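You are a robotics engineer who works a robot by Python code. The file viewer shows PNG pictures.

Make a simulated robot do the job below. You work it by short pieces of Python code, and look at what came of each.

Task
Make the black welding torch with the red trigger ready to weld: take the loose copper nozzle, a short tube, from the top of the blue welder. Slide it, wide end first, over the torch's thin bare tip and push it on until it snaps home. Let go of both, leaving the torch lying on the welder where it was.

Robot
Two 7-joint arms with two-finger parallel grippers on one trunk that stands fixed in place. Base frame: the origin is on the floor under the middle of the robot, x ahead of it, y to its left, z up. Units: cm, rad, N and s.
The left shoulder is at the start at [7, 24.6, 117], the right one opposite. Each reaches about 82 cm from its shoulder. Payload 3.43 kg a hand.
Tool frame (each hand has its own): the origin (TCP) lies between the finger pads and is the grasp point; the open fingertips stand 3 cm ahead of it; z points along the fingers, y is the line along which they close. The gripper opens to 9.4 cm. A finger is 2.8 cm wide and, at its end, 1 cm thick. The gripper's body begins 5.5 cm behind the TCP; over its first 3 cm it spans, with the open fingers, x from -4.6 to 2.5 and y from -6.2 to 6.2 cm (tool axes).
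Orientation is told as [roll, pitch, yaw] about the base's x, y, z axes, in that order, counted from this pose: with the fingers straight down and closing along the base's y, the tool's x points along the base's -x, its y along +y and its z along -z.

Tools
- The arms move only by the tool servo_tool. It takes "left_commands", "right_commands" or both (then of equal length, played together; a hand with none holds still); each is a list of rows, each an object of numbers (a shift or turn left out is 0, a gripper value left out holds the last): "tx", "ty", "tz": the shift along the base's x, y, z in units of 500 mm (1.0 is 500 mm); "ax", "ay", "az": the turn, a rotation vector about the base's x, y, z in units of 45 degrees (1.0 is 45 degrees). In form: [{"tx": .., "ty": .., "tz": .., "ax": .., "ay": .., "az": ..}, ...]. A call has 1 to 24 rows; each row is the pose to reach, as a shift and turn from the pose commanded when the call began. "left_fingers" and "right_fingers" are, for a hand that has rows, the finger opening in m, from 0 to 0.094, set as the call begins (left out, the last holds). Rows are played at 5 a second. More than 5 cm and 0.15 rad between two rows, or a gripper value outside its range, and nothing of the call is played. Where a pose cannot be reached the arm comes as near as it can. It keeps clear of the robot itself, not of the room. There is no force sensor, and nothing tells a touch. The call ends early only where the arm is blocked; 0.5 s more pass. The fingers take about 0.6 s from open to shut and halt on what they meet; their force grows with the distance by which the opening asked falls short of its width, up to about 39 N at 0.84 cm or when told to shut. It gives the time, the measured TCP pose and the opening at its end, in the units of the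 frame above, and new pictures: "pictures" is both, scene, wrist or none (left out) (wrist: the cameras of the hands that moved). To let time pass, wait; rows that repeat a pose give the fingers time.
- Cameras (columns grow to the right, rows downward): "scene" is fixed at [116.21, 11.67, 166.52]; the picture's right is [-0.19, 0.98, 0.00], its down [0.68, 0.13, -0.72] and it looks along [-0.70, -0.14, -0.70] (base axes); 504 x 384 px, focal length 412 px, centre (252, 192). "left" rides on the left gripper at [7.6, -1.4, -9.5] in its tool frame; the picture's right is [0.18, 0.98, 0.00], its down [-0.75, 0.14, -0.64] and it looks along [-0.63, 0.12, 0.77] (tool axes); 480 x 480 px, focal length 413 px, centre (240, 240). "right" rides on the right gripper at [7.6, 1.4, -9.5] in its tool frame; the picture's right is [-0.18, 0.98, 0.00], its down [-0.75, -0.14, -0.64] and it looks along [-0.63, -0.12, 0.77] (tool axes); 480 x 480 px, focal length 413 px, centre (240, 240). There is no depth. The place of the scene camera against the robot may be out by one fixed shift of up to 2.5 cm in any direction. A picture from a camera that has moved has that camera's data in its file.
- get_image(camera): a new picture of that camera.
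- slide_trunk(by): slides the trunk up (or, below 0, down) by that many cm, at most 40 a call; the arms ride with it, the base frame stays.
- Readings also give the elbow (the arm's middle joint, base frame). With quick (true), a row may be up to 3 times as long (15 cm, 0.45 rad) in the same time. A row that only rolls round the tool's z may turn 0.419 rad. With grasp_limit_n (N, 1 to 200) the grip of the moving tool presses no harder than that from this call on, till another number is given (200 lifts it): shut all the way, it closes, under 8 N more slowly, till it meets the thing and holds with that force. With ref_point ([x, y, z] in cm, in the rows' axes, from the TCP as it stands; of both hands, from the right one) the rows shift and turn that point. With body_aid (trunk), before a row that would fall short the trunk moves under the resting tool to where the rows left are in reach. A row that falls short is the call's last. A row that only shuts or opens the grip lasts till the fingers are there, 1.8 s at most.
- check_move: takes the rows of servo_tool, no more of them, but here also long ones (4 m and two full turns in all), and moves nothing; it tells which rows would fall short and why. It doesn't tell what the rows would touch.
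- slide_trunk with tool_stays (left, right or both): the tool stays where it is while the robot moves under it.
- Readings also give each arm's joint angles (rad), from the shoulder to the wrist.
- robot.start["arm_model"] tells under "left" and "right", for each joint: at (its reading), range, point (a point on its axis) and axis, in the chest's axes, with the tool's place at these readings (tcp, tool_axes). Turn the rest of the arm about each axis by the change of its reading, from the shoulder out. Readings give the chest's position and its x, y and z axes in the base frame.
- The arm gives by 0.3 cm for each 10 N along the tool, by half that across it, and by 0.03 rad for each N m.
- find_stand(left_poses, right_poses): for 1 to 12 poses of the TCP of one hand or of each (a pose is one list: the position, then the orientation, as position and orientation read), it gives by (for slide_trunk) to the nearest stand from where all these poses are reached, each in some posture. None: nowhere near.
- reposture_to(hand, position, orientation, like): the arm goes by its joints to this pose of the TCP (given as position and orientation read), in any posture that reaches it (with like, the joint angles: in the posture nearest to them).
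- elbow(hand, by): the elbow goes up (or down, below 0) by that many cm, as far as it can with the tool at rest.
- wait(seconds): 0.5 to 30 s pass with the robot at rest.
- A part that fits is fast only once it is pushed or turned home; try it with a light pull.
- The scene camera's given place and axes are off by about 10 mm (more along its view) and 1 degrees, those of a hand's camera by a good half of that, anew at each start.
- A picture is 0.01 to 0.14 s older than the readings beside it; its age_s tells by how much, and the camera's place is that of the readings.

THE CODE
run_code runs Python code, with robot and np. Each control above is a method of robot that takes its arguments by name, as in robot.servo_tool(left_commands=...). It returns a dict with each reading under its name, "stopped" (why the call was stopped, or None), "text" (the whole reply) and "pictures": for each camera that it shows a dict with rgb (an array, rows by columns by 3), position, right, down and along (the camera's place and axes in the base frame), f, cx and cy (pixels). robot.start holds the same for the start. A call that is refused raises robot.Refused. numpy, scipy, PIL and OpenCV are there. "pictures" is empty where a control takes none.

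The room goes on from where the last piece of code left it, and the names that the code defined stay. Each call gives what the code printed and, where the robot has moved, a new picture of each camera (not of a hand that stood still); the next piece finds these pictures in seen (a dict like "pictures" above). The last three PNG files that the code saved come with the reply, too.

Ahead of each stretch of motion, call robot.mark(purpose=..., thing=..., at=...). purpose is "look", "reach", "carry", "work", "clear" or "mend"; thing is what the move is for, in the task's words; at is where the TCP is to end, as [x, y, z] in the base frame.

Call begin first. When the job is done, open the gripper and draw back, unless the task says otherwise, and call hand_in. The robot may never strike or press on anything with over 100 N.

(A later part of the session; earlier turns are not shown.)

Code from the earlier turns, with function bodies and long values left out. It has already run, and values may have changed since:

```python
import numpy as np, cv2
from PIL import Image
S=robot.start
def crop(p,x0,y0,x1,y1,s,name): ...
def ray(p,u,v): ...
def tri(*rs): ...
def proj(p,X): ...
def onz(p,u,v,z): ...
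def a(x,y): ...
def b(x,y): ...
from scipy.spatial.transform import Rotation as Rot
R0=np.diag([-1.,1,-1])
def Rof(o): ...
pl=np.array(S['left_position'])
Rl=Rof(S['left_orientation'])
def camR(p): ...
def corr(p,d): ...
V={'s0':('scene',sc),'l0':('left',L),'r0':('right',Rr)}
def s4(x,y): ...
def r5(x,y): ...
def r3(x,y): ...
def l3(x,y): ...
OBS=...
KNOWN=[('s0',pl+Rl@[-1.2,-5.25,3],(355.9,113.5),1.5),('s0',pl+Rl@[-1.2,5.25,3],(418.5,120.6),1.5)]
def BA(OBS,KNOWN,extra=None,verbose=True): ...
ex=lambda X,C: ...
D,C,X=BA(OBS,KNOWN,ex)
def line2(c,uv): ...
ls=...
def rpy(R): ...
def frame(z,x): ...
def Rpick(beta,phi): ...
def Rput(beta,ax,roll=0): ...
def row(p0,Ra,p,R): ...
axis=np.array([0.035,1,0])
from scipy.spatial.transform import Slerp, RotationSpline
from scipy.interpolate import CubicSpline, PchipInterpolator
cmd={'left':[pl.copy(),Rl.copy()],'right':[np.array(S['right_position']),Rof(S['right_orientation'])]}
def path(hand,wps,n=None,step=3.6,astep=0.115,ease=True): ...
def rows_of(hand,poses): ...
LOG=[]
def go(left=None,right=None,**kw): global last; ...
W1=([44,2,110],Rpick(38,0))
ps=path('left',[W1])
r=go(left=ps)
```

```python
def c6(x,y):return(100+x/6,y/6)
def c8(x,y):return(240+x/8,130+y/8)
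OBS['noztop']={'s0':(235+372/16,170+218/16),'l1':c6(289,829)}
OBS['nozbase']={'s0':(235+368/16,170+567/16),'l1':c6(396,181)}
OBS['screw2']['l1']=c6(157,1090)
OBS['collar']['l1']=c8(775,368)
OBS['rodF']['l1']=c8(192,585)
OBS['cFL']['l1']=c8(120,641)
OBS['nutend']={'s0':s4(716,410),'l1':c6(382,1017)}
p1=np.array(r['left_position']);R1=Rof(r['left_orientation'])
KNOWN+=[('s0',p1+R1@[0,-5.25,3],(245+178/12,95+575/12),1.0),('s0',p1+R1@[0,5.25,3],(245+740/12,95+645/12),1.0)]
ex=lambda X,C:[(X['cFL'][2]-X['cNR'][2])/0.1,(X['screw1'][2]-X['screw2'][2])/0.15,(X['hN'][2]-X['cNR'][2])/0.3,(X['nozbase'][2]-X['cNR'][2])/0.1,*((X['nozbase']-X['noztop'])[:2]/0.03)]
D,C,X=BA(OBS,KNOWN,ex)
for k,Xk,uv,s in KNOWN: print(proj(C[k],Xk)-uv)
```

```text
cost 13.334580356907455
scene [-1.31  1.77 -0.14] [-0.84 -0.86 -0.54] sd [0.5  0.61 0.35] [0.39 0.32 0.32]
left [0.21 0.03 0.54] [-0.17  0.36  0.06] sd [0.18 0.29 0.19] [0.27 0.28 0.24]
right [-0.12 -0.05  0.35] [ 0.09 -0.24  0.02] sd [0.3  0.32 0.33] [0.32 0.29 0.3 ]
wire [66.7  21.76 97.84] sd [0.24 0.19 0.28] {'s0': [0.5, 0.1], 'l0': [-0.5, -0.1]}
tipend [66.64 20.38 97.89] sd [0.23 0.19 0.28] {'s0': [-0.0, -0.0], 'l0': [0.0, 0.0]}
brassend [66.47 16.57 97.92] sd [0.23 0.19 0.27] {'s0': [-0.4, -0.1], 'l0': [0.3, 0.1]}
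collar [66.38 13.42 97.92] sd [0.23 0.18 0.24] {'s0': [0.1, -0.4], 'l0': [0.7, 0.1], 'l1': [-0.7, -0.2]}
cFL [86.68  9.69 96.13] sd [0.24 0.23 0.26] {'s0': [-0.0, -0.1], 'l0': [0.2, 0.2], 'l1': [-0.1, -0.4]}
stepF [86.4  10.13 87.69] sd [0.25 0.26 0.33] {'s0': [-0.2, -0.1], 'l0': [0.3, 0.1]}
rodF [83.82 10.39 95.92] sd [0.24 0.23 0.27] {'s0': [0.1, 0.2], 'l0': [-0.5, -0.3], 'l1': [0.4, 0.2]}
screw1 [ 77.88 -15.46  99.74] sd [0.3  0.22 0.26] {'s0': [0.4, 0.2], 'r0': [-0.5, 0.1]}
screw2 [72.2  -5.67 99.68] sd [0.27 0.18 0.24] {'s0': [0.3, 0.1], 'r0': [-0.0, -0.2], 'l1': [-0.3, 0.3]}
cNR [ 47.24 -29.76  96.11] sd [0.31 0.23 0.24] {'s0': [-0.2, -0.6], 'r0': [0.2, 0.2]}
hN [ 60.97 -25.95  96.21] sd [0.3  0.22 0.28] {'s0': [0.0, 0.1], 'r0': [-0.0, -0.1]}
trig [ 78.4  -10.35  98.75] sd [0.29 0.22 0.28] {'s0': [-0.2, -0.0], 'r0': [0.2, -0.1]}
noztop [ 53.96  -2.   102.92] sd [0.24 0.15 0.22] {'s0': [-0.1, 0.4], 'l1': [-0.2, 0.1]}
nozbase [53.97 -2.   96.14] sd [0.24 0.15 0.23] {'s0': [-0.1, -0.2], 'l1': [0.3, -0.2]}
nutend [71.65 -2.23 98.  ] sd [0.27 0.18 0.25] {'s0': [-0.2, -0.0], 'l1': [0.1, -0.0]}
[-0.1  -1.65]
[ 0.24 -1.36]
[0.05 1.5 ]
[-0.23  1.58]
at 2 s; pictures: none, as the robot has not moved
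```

```python
c=C['l1'];nb=X['nozbase']
for h in np.arange(0,6.9,0.5):
    uv=proj(c,nb+[0,0,h]);print(h,(uv-[100,0])*6, 'cm per crop px',((nb+[0,0,h]-c['position'])@c['along'])/412.7/6*100)
Rp=Rpick(80,0);G=np.array([53.97,-2.0,99.2])-0.8*Rp[:,2]
ps=path('left',[([45.5,-1.7,101.3],Rpick(76,0)),(G,Rp)],step=2.4,astep=0.11);print(len(ps))
for p,R in ps: print(p,rpy(R),'cam',p+R@[7.6,-1.4,-9.5])
ck=robot.check_move(left_commands=rows_of('left',ps));print(ck['text'])
if 'every row' in ck['text']:
    robot.mark(purpose='reach',thing='copper nozzle',at=G.tolist())
    r=go(left=ps,left_fingers=0.06)
```

```text
0.0 [397.84 180.08] cm per crop px 0.9597473934919486
0.5 [390.14 225.28] cm per crop px 0.9554844805698194
1.0 [382.38 270.9 ] cm per crop px 0.9512215676476903
1.5 [374.54 316.92] cm per crop px 0.9469586547255613
2.0 [366.64 363.36] cm per crop px 0.9426957418034321
2.5 [358.66 410.22] cm per crop px 0.9384328288813032
3.0 [350.61 457.51] cm per crop px 0.934169915959174
3.5 [342.49 505.23] cm per crop px 0.9299070030370449
4.0 [334.29 553.4 ] cm per crop px 0.9256440901149158
4.5 [326.02 602.  ] cm per crop px 0.9213811771927866
5.0 [317.67 651.06] cm per crop px 0.9171182642706576
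5.5 [309.24 700.58] cm per crop px 0.9128553513485285
6.0 [300.73 750.57] cm per crop px 0.9085924384263995
6.5 [292.14 801.02] cm per crop px 0.9043295255042703
11
[ 44.01   1.56 109.09] [-0.   -0.71 -0.  ] cam [ 32.04   0.16 111.28]
[ 44.08   0.75 107.37] [-0.   -0.82 -0.  ] cam [ 31.96  -0.65 108.33]
[ 44.23   0.01 105.8 ] [-0.   -0.92 -0.  ] cam [ 32.07  -1.39 105.51]
[ 44.45  -0.61 104.39] [ 0.   -1.02 -0.  ] cam [ 32.38  -2.01 102.86]
[ 44.74  -1.12 103.16] [ 0.   -1.13 -0.  ] cam [ 32.89  -2.52 100.4 ]
[ 45.09  -1.49 102.12] [ 0.   -1.23 -0.  ] cam [33.59 -2.89 98.15]
[ 45.52  -1.71 101.27] [ 0.   -1.33  0.  ] cam [34.47 -3.11 96.18]
[ 46.72  -1.83 100.56] [ 0.   -1.35  0.  ] cam [35.77 -3.23 95.26]
[48.96 -1.93 99.96] [ 0.   -1.37  0.  ] cam [38.12 -3.33 94.44]
[51.74 -1.99 99.5 ] [ 0.   -1.39  0.  ] cam [41.01 -3.39 93.77]
[53.18 -2.   99.34] [ 0.  -1.4  0. ] cam [42.51 -3.4  93.5 ]
every row is in reach
t: 7.2
left_position: [53.1, -2.03, 99.34]
left_orientation: [-0.001, -1.395, 0.001]
left_gripper_width: 6.0
left_joint angles: [1.562, 0.246, 1.164, 1.923, -2.423, -2.0, 2.632]
left_elbow: [35.86, 29.18, 115.37]
right_position: [37.75, -19.55, 131.65]
right_orientation: [0.001, 0.001, 0.0]
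right_gripper_width: 9.4
right_joint angles: [2.962, 0.642, 0.848, 1.693, 0.246, -2.258, 1.571]
right_elbow: [13.25, -39.97, 140.74]
left joints allow a turn about the tool's z of: [3.316, -0.873]
trunk travel left (down, up): [-75.0, 9.0]
chest position: [0.06, 0.08, 117.05]
chest axes: [[1.0, 0.0, 0.0], [0.0, 1.0, 0.0002], [0.0, -0.0002, 1.0]]
left err [-0.08 -0.03  0.  ] deg [-0.01  0.07  0.  ]
right err [ 0.01 -0.01 -0.01] deg [0. 0. 0.]
at 7 s; pictures: scene, left
```

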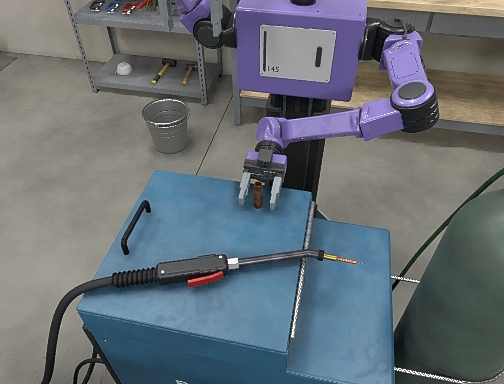

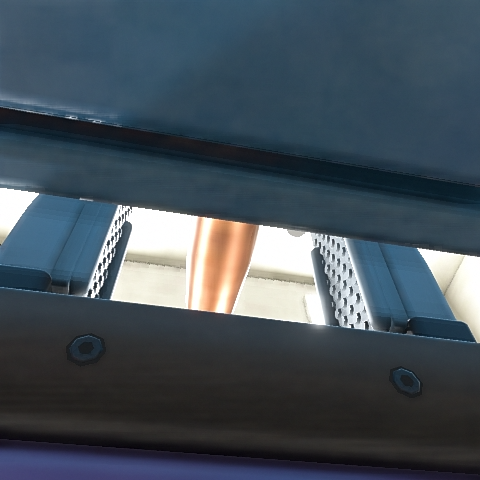

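```python
V['l2']=('left',seen['left']);V['s2']=('scene',seen['scene']);r2=r
c=corr(seen['left'],D['left'])
def overlay(p,c,pts,box,s,name,lines=()):
    x0,y0,x1,y1=box
    im=np.array(Image.fromarray(p['rgb'][y0:y1,x0:x1].astype(np.uint8)).resize(((x1-x0)*s,(y1-y0)*s),Image.BICUBIC))
    for P in pts:
        uv=(proj(c,P)-[x0,y0])*s;cv2.circle(im,(int(uv[0]),int(uv[1])),2,(0,255,0),-1)
    Image.fromarray(im).save(name)
pts=[nb+[0,y,h] for h in np.arange(0,6.9,0.5) for y in(-1.12,0,1.12)]
overlay(seen['left'],c,pts,(80,180,360,340),4,'a.png')
overlay(seen['scene'],C['s0'],[],(225,150,300,220),12,'b.png')
```

```text
at 7 s; pictures: a.png, b.png
```

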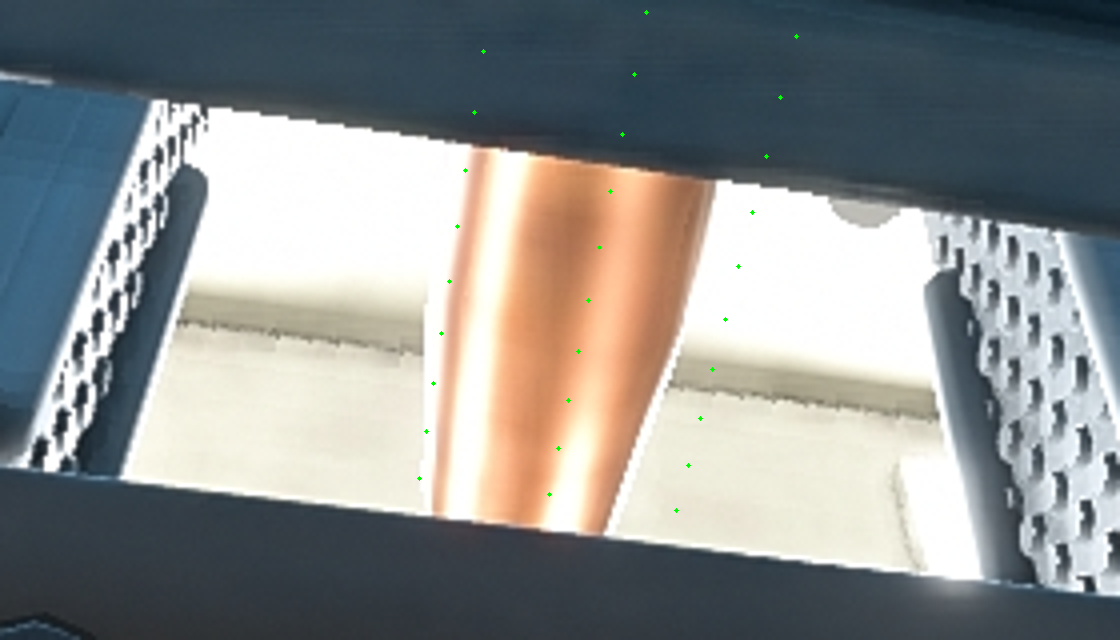

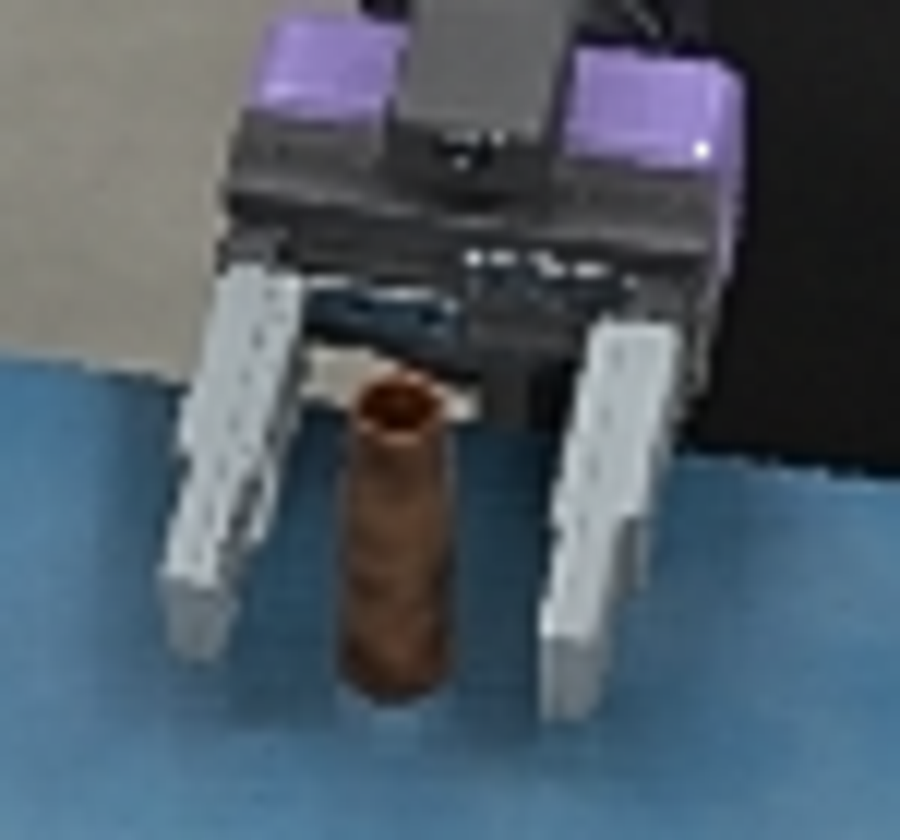

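```python
G2=G+[0,-0.1,0]
robot.mark(purpose='reach',thing='copper nozzle',at=G2.tolist())
r=go(left=[(G2,Rp)]*3,left_fingers=0.0)
```

```text
t: 8.2
left_position: [53.22, -2.06, 99.24]
left_orientation: [0.004, -1.397, -0.003]
left_gripper_width: 2.16
left_joint angles: [1.56, 0.241, 1.164, 1.916, -2.421, -2.0, 2.63]
left_elbow: [35.69, 28.98, 115.64]
right_position: [37.75, -19.54, 131.65]
right_orientation: [0.001, 0.001, 0.0]
right_gripper_width: 9.4
right_joint angles: [2.962, 0.642, 0.848, 1.693, 0.246, -2.258, 1.571]
right_elbow: [13.25, -39.97, 140.74]
left joints allow a turn about the tool's z of: [3.316, -0.873]
trunk travel left (down, up): [-75.0, 9.0]
chest position: [0.07, 0.1, 117.05]
chest axes: [[1.0, 0.0, 0.0], [0.0, 1.0, 0.0], [0.0, 0.0, 1.0]]
left err [ 0.04  0.04 -0.1 ] deg [ 0.04 -0.04  0.05]
right err [ 0.01  0.   -0.01] deg [0. 0. 0.]
at 8 s; pictures: scene, left
```

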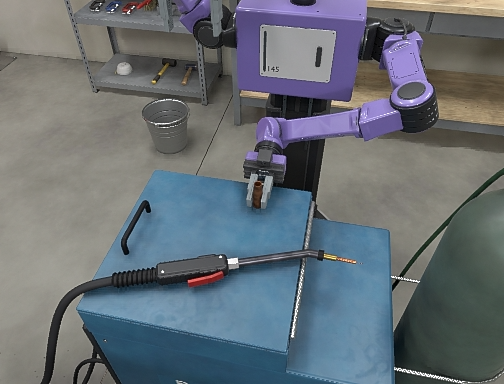

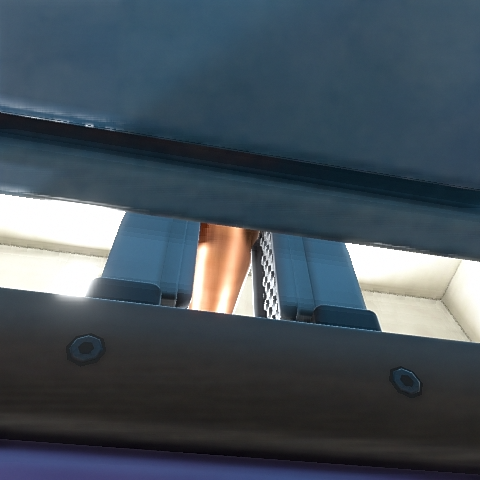

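```python
V['l3']=('left',seen['left']);V['s3']=('scene',seen['scene']);r3_=r
axis=X['wire']-X['collar'];axis[2]=0;axis/=np.linalg.norm(axis)
bend=onz(C['s0'],*s4(995,371),97.95)
nd=bend-X['nutend'];nd[2]=0;nd/=np.linalg.norm(nd);print(axis,bend,nd)
def Rhold(t,nd):
    t=np.radians(t);pn=np.array([nd[1],-nd[0],0]);return frame(pn*np.sin(t)+np.array([0,0,-np.cos(t)]),-nd)
NP=X['nutend']+nd*3.2;NP[2]=97.95
pr,Rr0=cmd['right']
for t in(14,16,18,20,22):
    Rh=Rhold(t,nd);g=NP-2.35*Rh[:,2]
    print(t,g,np.linalg.norm(g-19*Rh[:,2]-[7.05,-24.55,117.05]),robot.check_move(right_commands=[row(pr,Rr0,g-8*Rh[:,2],Rh),row(pr,Rr0,g,Rh)])['text'])
Rq=Rput(80,axis,-15);print(Rq)
V1=np.array([61.0,18.5,105.5])
Rm=Slerp([0,1],Rot.from_matrix([Rp,Rq]))
lp=path('left',[(G2+[0,0.6,7.0],Rm(0.04).as_matrix()),([55,5,110],Rm(0.4).as_matrix()),(V1,Rq)],step=2.6,astep=0.125);print(len(lp))
for p,R in lp: print(p,rpy(R),'cam',p+R@[7.6,-1.4,-9.5],'wrist',p-19*R[:,2])
print(robot.check_move(left_commands=rows_of('left',lp+[([66.5,25.5,99],Rq),([66.2,16.4,98.8],Rq)]))['text'])
```

```text
[0.04 1.   0.  ] [66.38 10.99 97.95] [-0.37  0.93  0.  ]
14 [ 69.94   0.53 100.23] 63.12874637985987 right hand would fall short: row 2 (row 2: the arm is stretched; short by 1.0 cm and 0.0 rad; no clear posture reaches the last pose from here; it does with the tool turned by [0.192, -0.489, 0.0] rad about the base axes; with body_aid the robot looks for a place from which the rows are in reach)
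16 [ 69.86   0.5  100.21] 62.404464100362766 every row is in reach
18 [ 69.79   0.47 100.18] 61.687355445155184 every row is in reach
20 [ 69.72   0.44 100.16] 60.9785624897993 every row is in reach
22 [ 69.65   0.42 100.13] 60.279257236140836 every row is in reach
[[-0.08 -0.97  0.25]
 [-0.98  0.04 -0.18]
 [ 0.17 -0.26 -0.95]]
19
[ 53.18  -2.07 100.91] [-0.05 -1.39  0.06] cam [42.47 -3.6  95.17] wrist [ 34.5   -2.17 104.35]
[ 53.18  -1.89 103.85] [-0.14 -1.37  0.16] cam [42.41 -3.68 98.3 ] wrist [ 34.55  -2.19 107.57]
[ 53.18  -1.59 105.98] [-0.21 -1.35  0.25] cam [ 42.36  -3.63 100.63] wrist [ 34.62  -2.08 109.99]
[ 53.23  -1.13 107.11] [-0.39 -1.28  0.46] cam [ 42.27  -4.02 102.48] wrist [ 34.93  -2.23 112.12]
[ 53.43  -0.25 108.06] [-0.49 -1.18  0.63] cam [ 42.41  -4.17 104.43] wrist [ 35.59  -2.01 114.37]
[ 53.75   0.93 108.86] [-0.55 -1.08  0.74] cam [ 42.8   -3.93 106.31] wrist [ 36.49  -1.35 116.48]
[ 54.15   2.28 109.47] [-0.57 -0.98  0.82] cam [ 43.4   -3.41 108.06] wrist [ 37.59  -0.37 118.4 ]
[ 54.58   3.69 109.87] [-0.58 -0.87  0.89] cam [ 44.15  -2.73 109.64] wrist [ 38.82   0.81 120.08]
[ 55.01   5.02 110.  ] [-0.58 -0.77  0.95] cam [ 45.02  -2.   110.99] wrist [ 40.13   2.08 121.45]
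[ 55.44   6.29 109.97] [-0.57 -0.66  1.  ] cam [ 46.02  -1.21 112.19] wrist [ 41.54   3.44 122.6 ]
[ 55.93   7.59 109.87] [-0.55 -0.56  1.05] cam [ 47.17  -0.24 113.32] wrist [ 43.06   4.99 123.6 ]
[ 56.47   8.93 109.69] [-0.53 -0.46  1.11] cam [ 48.46   0.91 114.33] wrist [ 44.67   6.72 124.43]
[ 57.05  10.3  109.42] [-0.5  -0.36  1.16] cam [ 49.88   2.24 115.21] wrist [ 46.37   8.64 125.04]
[ 57.67  11.71 109.03] [-0.47 -0.26  1.21] cam [ 51.42   3.75 115.92] wrist [ 48.12  10.73 125.43]
[ 58.34  13.15 108.51] [-0.43 -0.16  1.27] cam [ 53.06   5.44 116.42] wrist [ 49.92  12.99 125.55]
[ 59.05  14.63 107.86] [-0.39 -0.06  1.32] cam [ 54.78   7.31 116.7 ] wrist [ 51.74  15.39 125.38]
[ 59.8   16.15 107.04] [-0.35  0.03  1.38] cam [ 56.58   9.35 116.71] wrist [ 53.57  17.94 124.91]
[ 60.59  17.71 106.06] [-0.29  0.12  1.45] cam [ 58.43  11.56 116.43] wrist [ 55.39  20.61 124.1 ]
[ 61.   18.5 105.5] [-0.27  0.17  1.49] cam [ 59.36  12.72 116.17] wrist [ 56.29  21.99 123.57]
every row is in reach
at 8 s; pictures: scene
```

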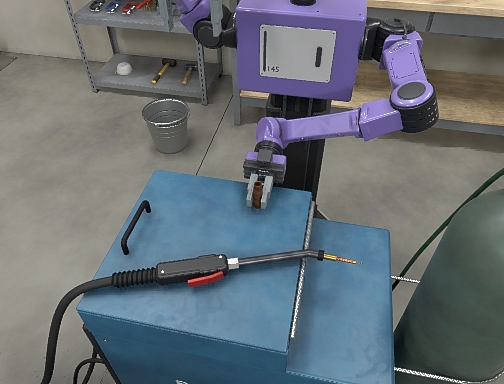

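```python
Rh=Rhold(19,nd);GH=NP-2.35*Rh[:,2];HOV=GH-7*Rh[:,2]
n=21
lp=path('left',[(G2+[0,0.6,7.0],Rm(0.04).as_matrix()),([55,5,110],Rm(0.4).as_matrix()),(V1,Rq)],step=2.6,astep=0.125,n=n)
Rmr=Slerp([0,1],Rot.from_matrix([Rr0,Rh]))
rp=path('right',[([55,-14,124],Rmr(0.58).as_matrix()),([64.5,-3.5,114],Rmr(0.92).as_matrix()),(HOV,Rh)],step=2.6,astep=0.11,n=n)
def cloud(p,R,h):
    s=-1 if h=='left' else 1
    P=[[x,y,z] for x in(-2.5,2.5) for y in(-6.2,-3,0,3,6.2) for z in(-5.5,-8.5,-12)]+[[-4.6,y,z] for y in(-1.7,1.7) for z in(-5.5,-10)]
    P+=[[x,y,z] for x in(-1.4,1.4) for y in(-3,3) for z in(3,0)]+[[7.6+dx,s*1.4+dy,-9.5+dz] for dx in(-2.5,2.5) for dy in(-2.5,2.5) for dz in(-4,1.5)]
    P+=[[4.5*np.cos(q),4.5*np.sin(q),z] for q in np.arange(8)*np.pi/4 for z in(-15,-19,-23)]
    return p+np.array(P)@R.T
from scipy.spatial.distance import cdist
print([round(cdist(cloud(*l,'left'),cloud(*q,'right')).min(),1) for l,q in zip(lp,rp)])
print('final gap',cdist(cloud(np.array([66.2,16.2,98.8]),Rq,'left'),cloud(GH,Rh,'right')).min())
ck=robot.check_move(left_commands=rows_of('left',lp),right_commands=rows_of('right',rp));print(ck['text'])
if 'every row' in ck['text'] and 'short' not in ck['text']:
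    robot.mark(purpose='carry',thing='copper nozzle',at=V1.tolist())
    r=go(left=lp,right=rp,right_fingers=0.034)
```

```text
[np.float64(24.1), np.float64(21.3), np.float64(18.6), np.float64(16.4), np.float64(14.2), np.float64(12.4), np.float64(11.3), np.float64(10.9), np.float64(11.1), np.float64(10.7), np.float64(10.8), np.float64(10.5), np.float64(9.8), np.float64(8.3), np.float64(6.6), np.float64(6.1), np.float64(6.3), np.float64(5.4), np.float64(5.7), np.float64(6.9), np.float64(7.1)]
final gap 3.6897769562639873
every row is in reach
t: 13.1
left_position: [60.96, 18.66, 105.7]
left_orientation: [-0.267, 0.167, 1.491]
left_gripper_width: 2.16
left_joint angles: [1.433, 0.723, 1.953, 1.504, -1.138, -1.869, 2.847]
left_elbow: [30.66, 41.4, 115.07]
right_position: [67.53, -0.34, 106.74]
right_orientation: [-0.334, -0.001, 1.951]
right_gripper_width: 3.36
right_joint angles: [1.719, 0.068, 1.55, 0.831, -1.098, -1.614, -0.693]
right_elbow: [35.68, -23.54, 121.07]
left joints allow a turn about the tool's z of: [5.934, -0.175]
right joints allow a turn about the tool's z of: [3.84, -2.269]
trunk travel left (down, up): [-75.0, 9.0]
chest position: [0.06, -0.05, 117.07]
chest axes: [[1.0, 0.0, 0.0], [0.0, 1.0, 0.0], [0.0, 0.0, 1.0]]
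left err [-0.04  0.16  0.2 ] deg [ 0.08 -0.08  0.29]
right err [-0.11  0.05 -0.05] deg [ 0.1  -0.11  0.07]
at 13 s; pictures: scene, right, left
```

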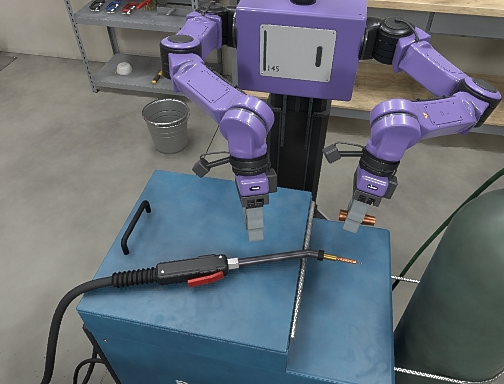

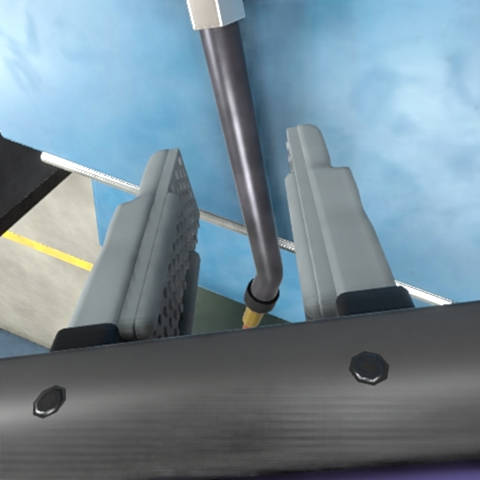

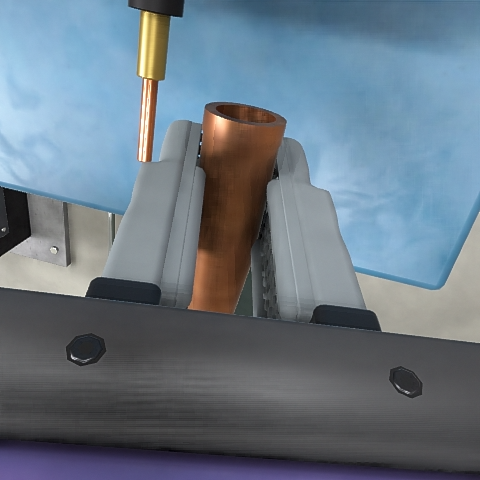

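```python
V['l4']=('left',seen['left']);V['s4']=('scene',seen['scene']);V['r4']=('right',seen['right']);r4_=r
crop(seen['left'],110,0,310,180,6,'a.png')
crop(seen['right'],140,0,340,340,4,'b.png')
crop(seen['scene'],220,190,390,280,8,'c.png')
```

```text
at 13 s; pictures: a.png, b.png, c.png
```

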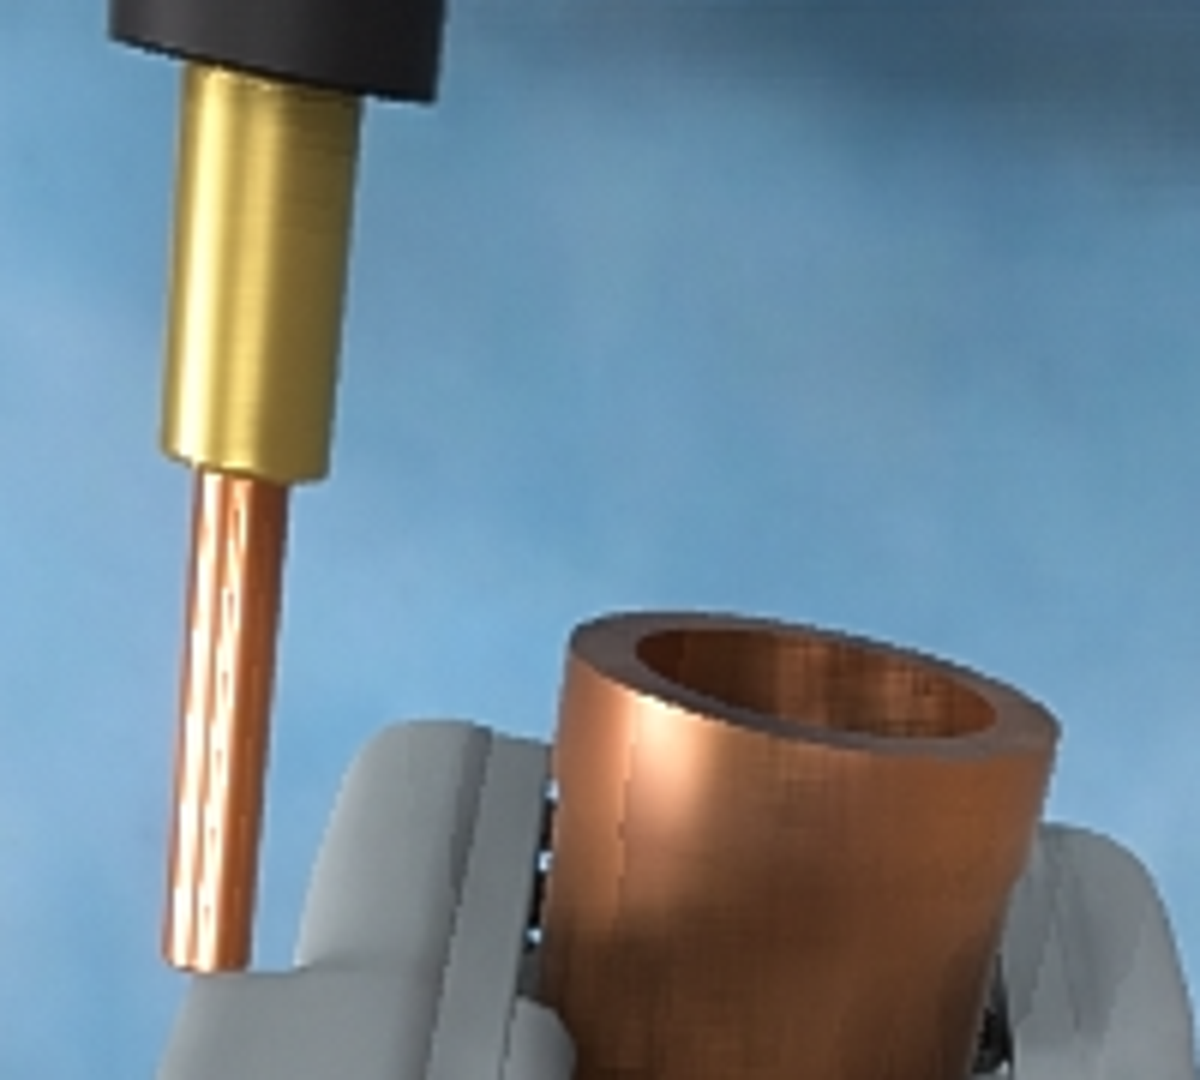

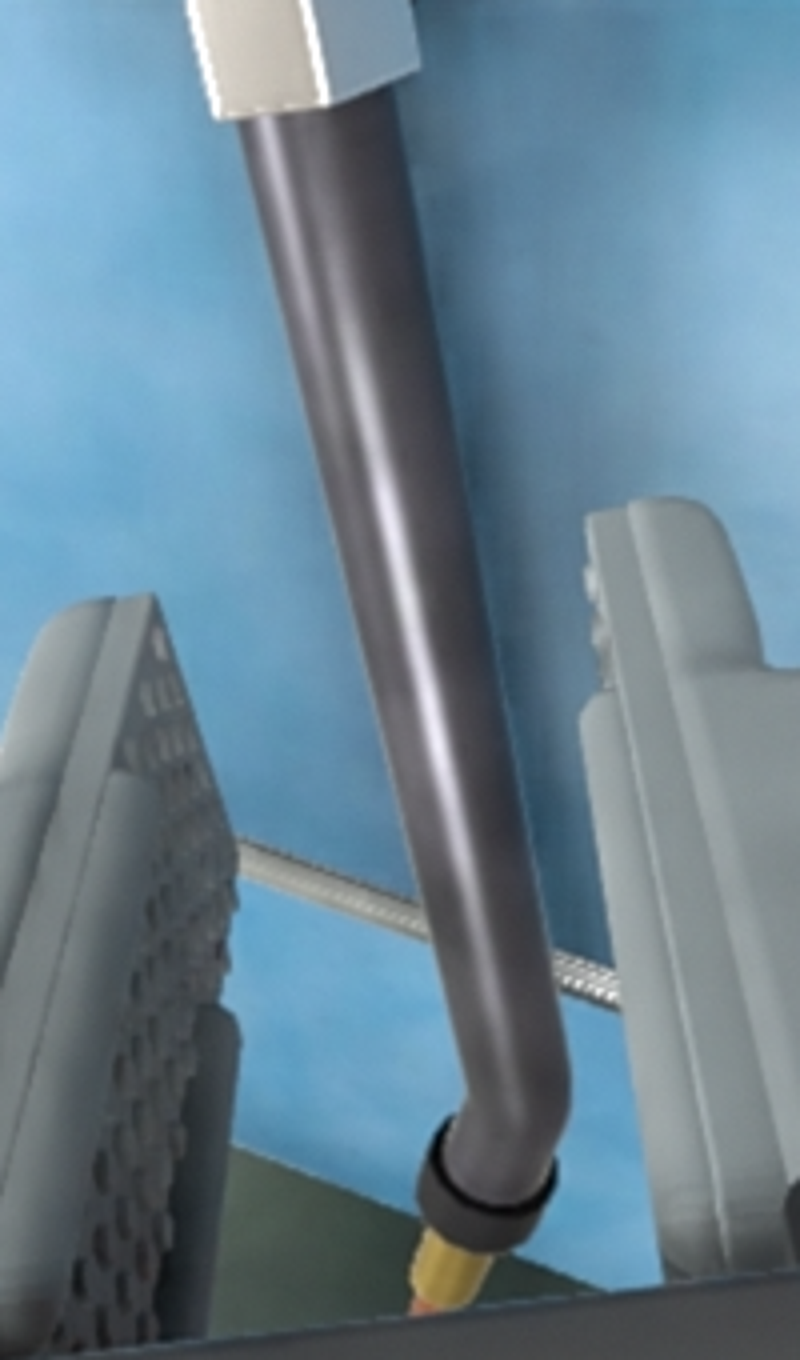

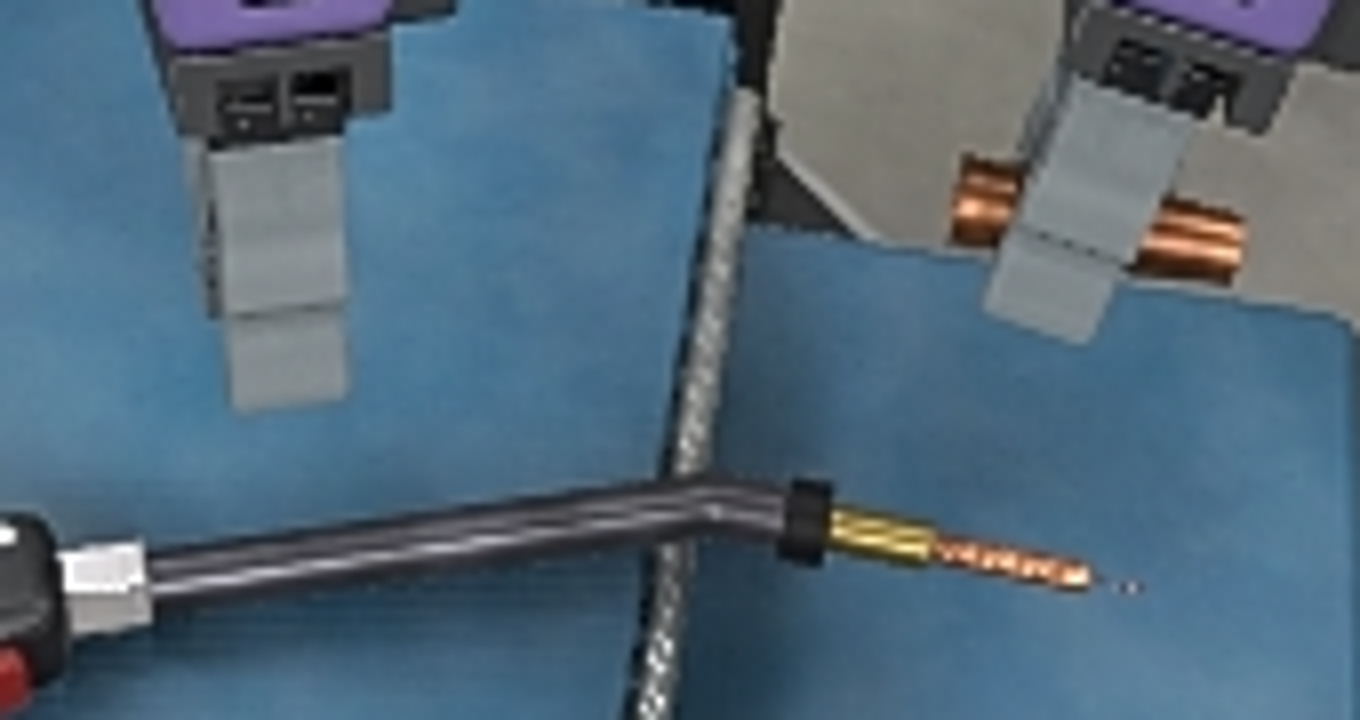

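```python
def pose(r,h): return np.array(r[h+'_position']),Rof(r[h+'_orientation'])
def la(x,y):return(110+x/6,y/6)
def rb(x,y):return(140+x/4,y/4)
def s8(x,y):return(220+x/8,190+y/8)
OBS['brassend']['l4']=la(246,464);OBS['tipend']['l4']=la(207,963)
OBS['collarF']={'l4':la(273,70),'l0':b(530,258),'s0':s8(829,524)}
OBS['collar']['r4']=rb(487,1185);OBS['nutend']['r4']=rb(318,94);OBS['rodF']['r4']=(43,157)
OBS['mouth4']={'l4':la(815,686),'s0':s8(964,200)}
OBS['bend']={'s0':s8(712,506),'l0':b(335,228),'r4':rb(520,1090)}
pL4,RL4=pose(r4_,'left');pR4,RR4=pose(r4_,'right');pL3,RL3=pose(r3_,'left');pR0,RR0=pose(S,'right')
KN=[(k,Xk,uv,2.0) for k,Xk,uv,s in KNOWN]
KN+=[('s0',pR4+RR4@[0,-2.55,2.9],s8(291,408),1.0),('s0',pL4+RL4@[0,-1.95,2.9],s8(1037,328),1.0)]
print(RR4[:,1],RL4[:,1])
KN+=[('r4',pR4+RR4@[1.4,-1.7,3],rb(152,594),4),('r4',pR4+RR4@[-1.4,-1.7,3],rb(238,850),4),('r4',pR4+RR4@[1.4,1.7,3],rb(590,513),4)]
KN+=[('l0',pl+Rl@[1.4,-4.7,3],(86,104),6),('l0',pl+Rl@[-1.4,-4.7,3],(89,180),6),('l0',pl+Rl@[1.4,4.7,3],(378,155),6),('l0',pl+Rl@[-1.4,4.7,3],(350,213),6)]
def ex2(X,C):
    m3=RL3.T@(X['nozbase']-pL3);m4=RL4.T@(X['mouth4']-pL4)
    return ex(X,C)+[(m3[0]-m4[0])/0.1,(m3[2]-m4[2])/0.12,m4[1]/0.05]
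D,C,X=BA(OBS,KN,ex2)
for k,Xk,uv,s in KN: print(k,proj(C[k],Xk)-uv)
print('mouth in tool',RL4.T@(X['mouth4']-pL4),RL3.T@(X['nozbase']-pL3))
print('nut,bend in right tool',RR4.T@(X['nutend']-pR4),RR4.T@(X['bend']-pR4))
```

```text
[-0.88 -0.35 -0.33] [-0.96  0.03 -0.26]
cost 17.014922680443938
scene [-1.68  1.76 -0.17] [-0.74 -0.65 -0.54] sd [0.45 0.55 0.24] [0.37 0.29 0.21]
left [0.21 0.48 0.58] [0.01 0.19 0.3 ] sd [0.06 0.09 0.12] [0.13 0.13 0.18]
right [0.08 0.11 0.55] [ 0.04 -0.36  0.13] sd [0.09 0.1  0.14] [0.19 0.15 0.22]
wire [66.84 21.69 98.25] sd [0.09 0.08 0.16] {'s0': [0.7, 0.1], 'l0': [-0.7, -0.2]}
tipend [66.77 20.32 98.3 ] sd [0.06 0.07 0.14] {'s0': [0.2, -0.0], 'l0': [-0.1, -0.1], 'l4': [-0.0, -0.0]}
brassend [66.6  16.53 98.32] sd [0.07 0.05 0.15] {'s0': [-0.2, -0.0], 'l0': [0.2, 0.1], 'l4': [0.0, -0.0]}
collar [66.5  13.38 98.28] sd [0.06 0.07 0.08] {'s0': [0.2, -0.3], 'l0': [0.5, 0.0], 'l1': [-0.6, -0.2], 'r4': [0.0, 0.0]}
cFL [86.69  9.58 96.44] sd [0.12 0.1  0.1 ] {'s0': [-0.0, -0.1], 'l0': [0.1, 0.3], 'l1': [-0.0, -0.3]}
stepF [86.4  10.03 88.02] sd [0.12 0.12 0.2 ] {'s0': [-0.2, -0.1], 'l0': [0.4, 0.1]}
rodF [83.82 10.31 96.25] sd [0.09 0.09 0.1 ] {'s0': [0.2, 0.0], 'l0': [-0.6, -0.4], 'l1': [0.7, 0.2], 'r4': [-0.1, -0.2]}
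screw1 [ 77.86 -15.48 100.01] sd [0.16 0.13 0.13] {'s0': [0.4, 0.1], 'r0': [-0.5, 0.1]}
screw2 [72.23 -5.73 99.97] sd [0.13 0.08 0.09] {'s0': [0.2, 0.1], 'r0': [0.1, -0.2], 'l1': [-0.3, 0.2]}
cNR [ 47.37 -29.58  96.44] sd [0.14 0.13 0.1 ] {'s0': [-0.1, -0.4], 'r0': [0.1, 0.1]}
hN [ 61.01 -25.84  96.55] sd [0.16 0.13 0.16] {'s0': [0.1, 0.1], 'r0': [-0.1, -0.0]}
trig [ 78.39 -10.4   99.02] sd [0.15 0.12 0.17] {'s0': [-0.2, -0.0], 'r0': [0.2, -0.1]}
noztop [ 54.07  -1.99 103.27] sd [0.09 0.05 0.08] {'s0': [-0.0, 0.3], 'l1': [-0.1, 0.1]}
nozbase [54.07 -1.99 96.46] sd [0.09 0.05 0.07] {'s0': [-0.1, -0.0], 'l1': [0.2, -0.2]}
nutend [71.73 -2.32 98.28] sd [0.07 0.07 0.09] {'s0': [-0.4, 0.2], 'l1': [-0.2, -0.1], 'r4': [-0.0, 0.2]}
collarF [66.52 14.01 98.3 ] sd [0.07 0.05 0.15] {'l4': [0.2, -0.2], 'l0': [0.1, 0.3], 's0': [0.5, 0.1]}
mouth4 [ 61.07  15.84 104.87] sd [0.05 0.06 0.11] {'l4': [-0.1, 0.2], 's0': [-0.6, 0.1]}
bend [66.52 10.85 98.27] sd [0.06 0.07 0.1 ] {'s0': [-0.7, -0.3], 'l0': [0.6, -0.0], 'r4': [-0.1, 0.0]}
s0 [ 0.28 -0.7 ]
s0 [ 0.48 -0.39]
s0 [0.11 2.32]
s0 [-0.19  2.42]
s0 [-0.45 -0.72]
s0 [0.03 0.09]
r4 [ 2.79 -2.67]
r4 [2.85 2.02]
r4 [-1.79 -1.24]
l0 [ 1.96 -0.31]
l0 [2.93 1.19]
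l0 [ 0.57 -1.33]
l0 [-0.93  6.67]
mouth in tool [2.62 0.01 1.33] [2.59 0.07 1.32]
nut,bend in right tool [ 3.41 -0.22  9.02] [-10.76  -0.26   9.06]
at 13 s; pictures: none, as the robot has not moved
```

```python
nd=X['bend']-X['nutend'];nd/=np.linalg.norm(nd)
NP=X['nutend']+nd*3.3
GH=NP-2.3*Rh[:,2]
print(GH,GH-pR4, 'lowest corner',(GH+Rh@[0,2.45,3])[2]-96.45)
rp=path('right',[(GH,Rh)],n=6)
ck=robot.check_move(right_commands=rows_of('right',rp));print(ck['text'])
robot.mark(purpose='reach',thing='welding torch',at=GH.tolist())
r=go(right=rp,right_fingers=0.030,pictures='wrist')
pR5,RR5=pose(r,'right');V['r5']=('right',r['pictures']['right'])
print('neck in tool',RR5.T@(NP-pR5))
if r['stopped'] is None and np.linalg.norm(pR5-GH)<0.3:
    r=go(right=[(GH,Rh)],right_fingers=0.0)
```

```text
[ 69.82   0.47 100.45] [ 2.29  0.81 -6.29] lowest corner 0.37012674936158874
every row is in reach
t: 14.8
left_position: [61.06, 18.71, 105.61]
left_orientation: [-0.267, 0.167, 1.491]
left_gripper_width: 2.16
left_joint angles: [1.431, 0.723, 1.953, 1.503, -1.14, -1.868, 2.845]
left_elbow: [30.66, 41.4, 115.07]
right_position: [69.78, 0.51, 100.43]
right_orientation: [-0.334, -0.003, 1.951]
right_gripper_width: 2.98
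right_joint angles: [1.62, -0.054, 1.496, 0.607, -1.143, -1.48, -0.845]
right_elbow: [35.99, -20.01, 118.35]
right joints allow a turn about the tool's z of: [3.84, -2.094]
trunk travel left (down, up): [-75.0, 9.0]
chest position: [0.09, -0.04, 117.07]
chest axes: [[1.0, 0.0, -0.0003], [0.0, 1.0, -0.0001], [0.0003, 0.0001, 1.0]]
left err [0.06 0.21 0.11] deg [ 0.08 -0.08  0.29]
right err [-0.04  0.04 -0.02] deg [ 0.21 -0.06  0.07]
neck in tool [ 0.06 -0.02  2.28]
t: 15.4
left_position: [61.03, 18.73, 105.62]
left_orientation: [-0.267, 0.167, 1.491]
left_gripper_width: 2.16
left_joint angles: [1.431, 0.723, 1.953, 1.503, -1.14, -1.868, 2.845]
left_elbow: [30.66, 41.4, 115.07]
right_position: [69.8, 0.53, 100.45]
right_orientation: [-0.336, -0.001, 1.953]
right_gripper_width: 1.65
right_joint angles: [1.62, -0.056, 1.496, 0.604, -1.145, -1.478, -0.85]
right_elbow: [35.59, -20.04, 118.29]
right joints allow a turn about the tool's z of: [3.84, -2.094]
trunk travel left (down, up): [-75.0, 9.0]
chest position: [0.06, -0.03, 117.07]
chest axes: [[1.0, 0.0, -0.0001], [0.0, 1.0, -0.0002], [0.0001, 0.0002, 1.0]]
left err [0.03 0.23 0.12] deg [ 0.08 -0.08  0.29]
right err [-0.02  0.06 -0.  ] deg [ 0.15 -0.21  0.18]
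at 15 s; pictures: scene, right
```

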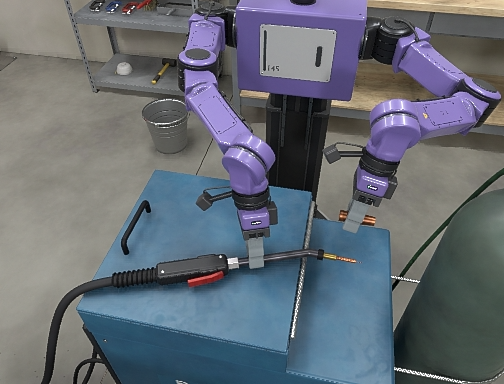

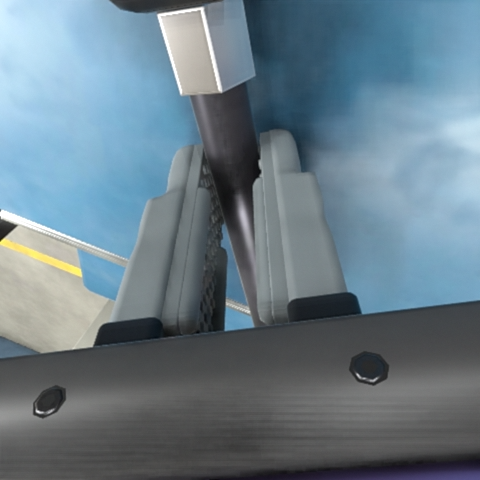

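```python
r6_=r;V['s6']=('scene',seen['scene']);V['r6']=('right',seen['right'])
g=robot.get_image(camera='left');print(g.keys())
V['l6']=('left',g['pictures']['left'])
crop(V['l6'][1],110,0,310,180,6,'a.png')
crop(seen['scene'],220,190,390,280,8,'c.png')
print(V['l6'][1]['position'],V['l4'][1]['position'])
```

```text
dict_keys(['stopped', 'text', 'taken', 'pictures'])
[ 59.42  12.75 116.3 ] [ 59.3   12.74 116.36]
at 15 s; pictures: a.png, c.png
```

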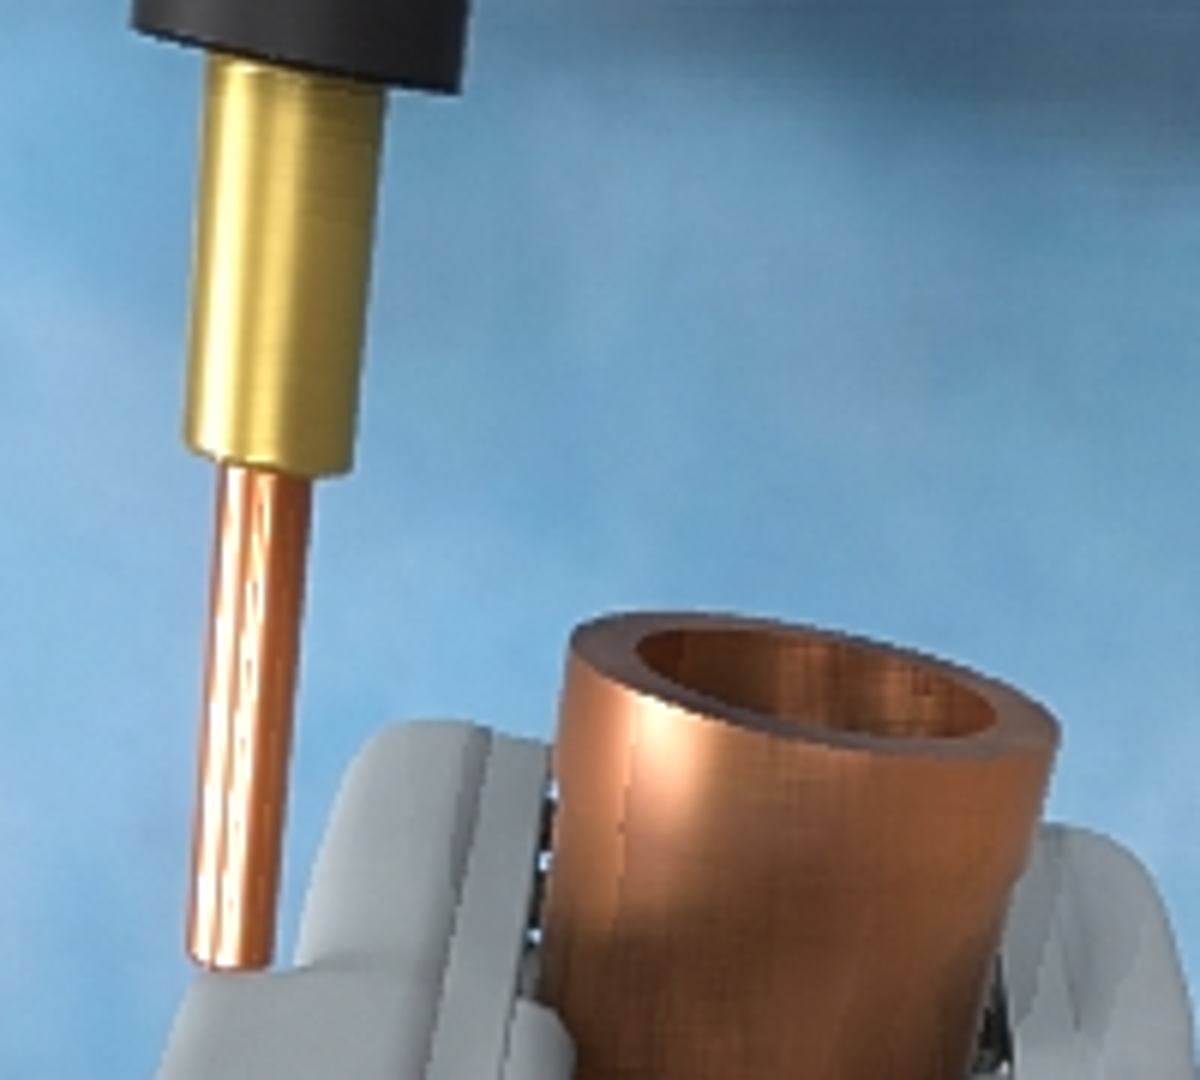

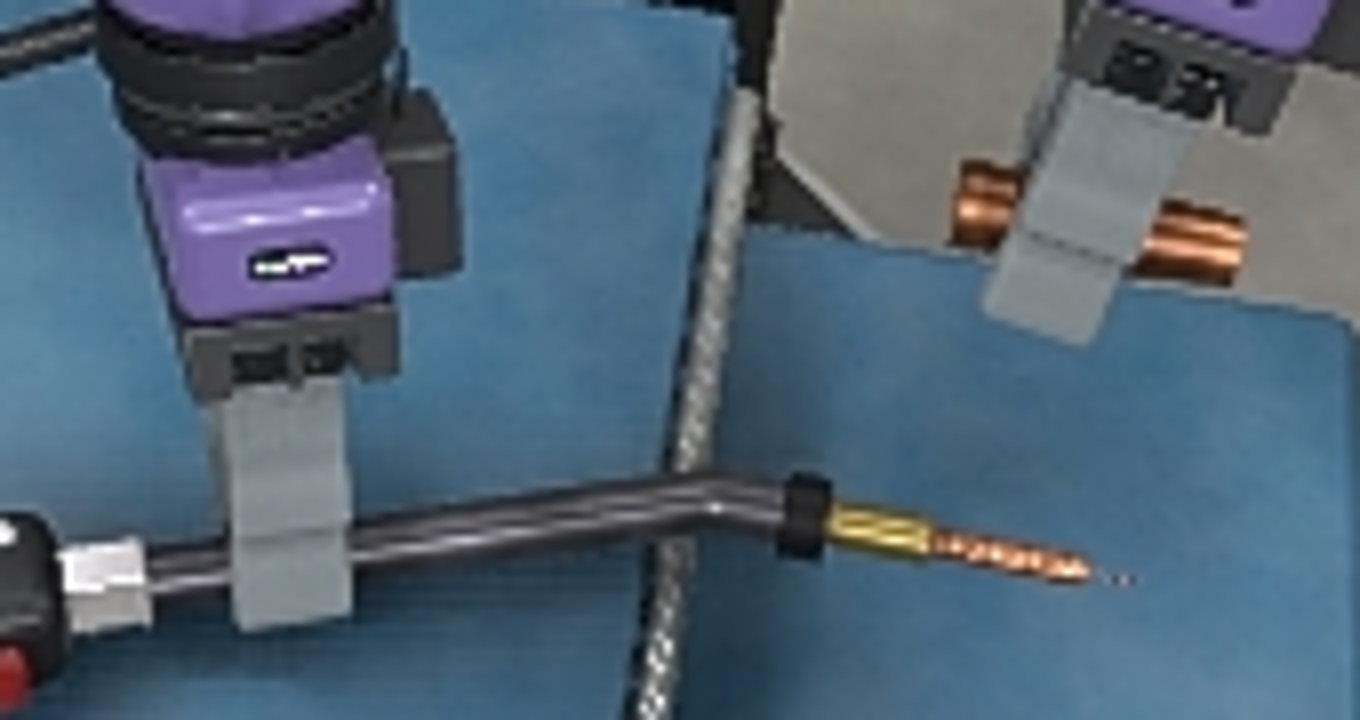

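```python
cs=C['s0'];cl=corr(V['l6'][1],D['left'])
T={}
for n,ul,us in[('collarF',la(297,60),s8(828,519)),('brassend',la(270,458),s8(931,542)),('tipend',la(230,960),s8(1089,570))]:
    T[n],e=tri(ray(cl,*ul),ray(cs,*us));print(n,T[n],T[n]-X[n],e)
ax=T['tipend']-T['collarF'];ax/=np.linalg.norm(ax);print(ax*100)
# nozzle in hand
def circ(cn,n,rad,k=36):
    n=n/np.linalg.norm(n);u=np.cross(n,[0.3,0.2,1]);u/=np.linalg.norm(u);v=np.cross(n,u)
    return [cn+rad*(u*np.cos(q)+v*np.sin(q)) for q in np.arange(k)*2*np.pi/k]
nt=RL3.T@np.array([0,0,1.]);nt[1]=0;mt=RL4.T@(X['mouth4']-pL4);print(nt,mt)
c4=C['l4'];M4=X['mouth4'];n4=RL4@nt
pts=circ(M4,n4,1.19)+circ(M4,n4,0.88)+circ(M4+n4*3,n4,1.1)+circ(M4+n4*4.5,n4,1.1)+circ(M4+n4*6.8,n4,0.88)
overlay(V['l4'][1],c4,pts,(160,80,320,330),5,'a.png')
overlay(V['s4'][1],cs,circ(M4,n4,1.19,12)+circ(M4+n4*6.8,n4,0.88,12),(325,195,390,240),14,'b.png')
```

```text
collarF [66.41 13.92 98.33] [-0.12 -0.09  0.04] [0.047962452363708184, 0.04796245236370829]
brassend [66.51 16.47 98.25] [-0.09 -0.06 -0.07] [0.0258749708739071, 0.025874970873914733]
tipend [66.63 20.28 98.33] [-0.15 -0.04  0.03] [0.022559211866091243, 0.022559211866087083]
[ 3.47 99.94 -0.14]
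[-0.98  0.   -0.17] [2.62 0.01 1.33]
at 15 s; pictures: a.png, b.png
```

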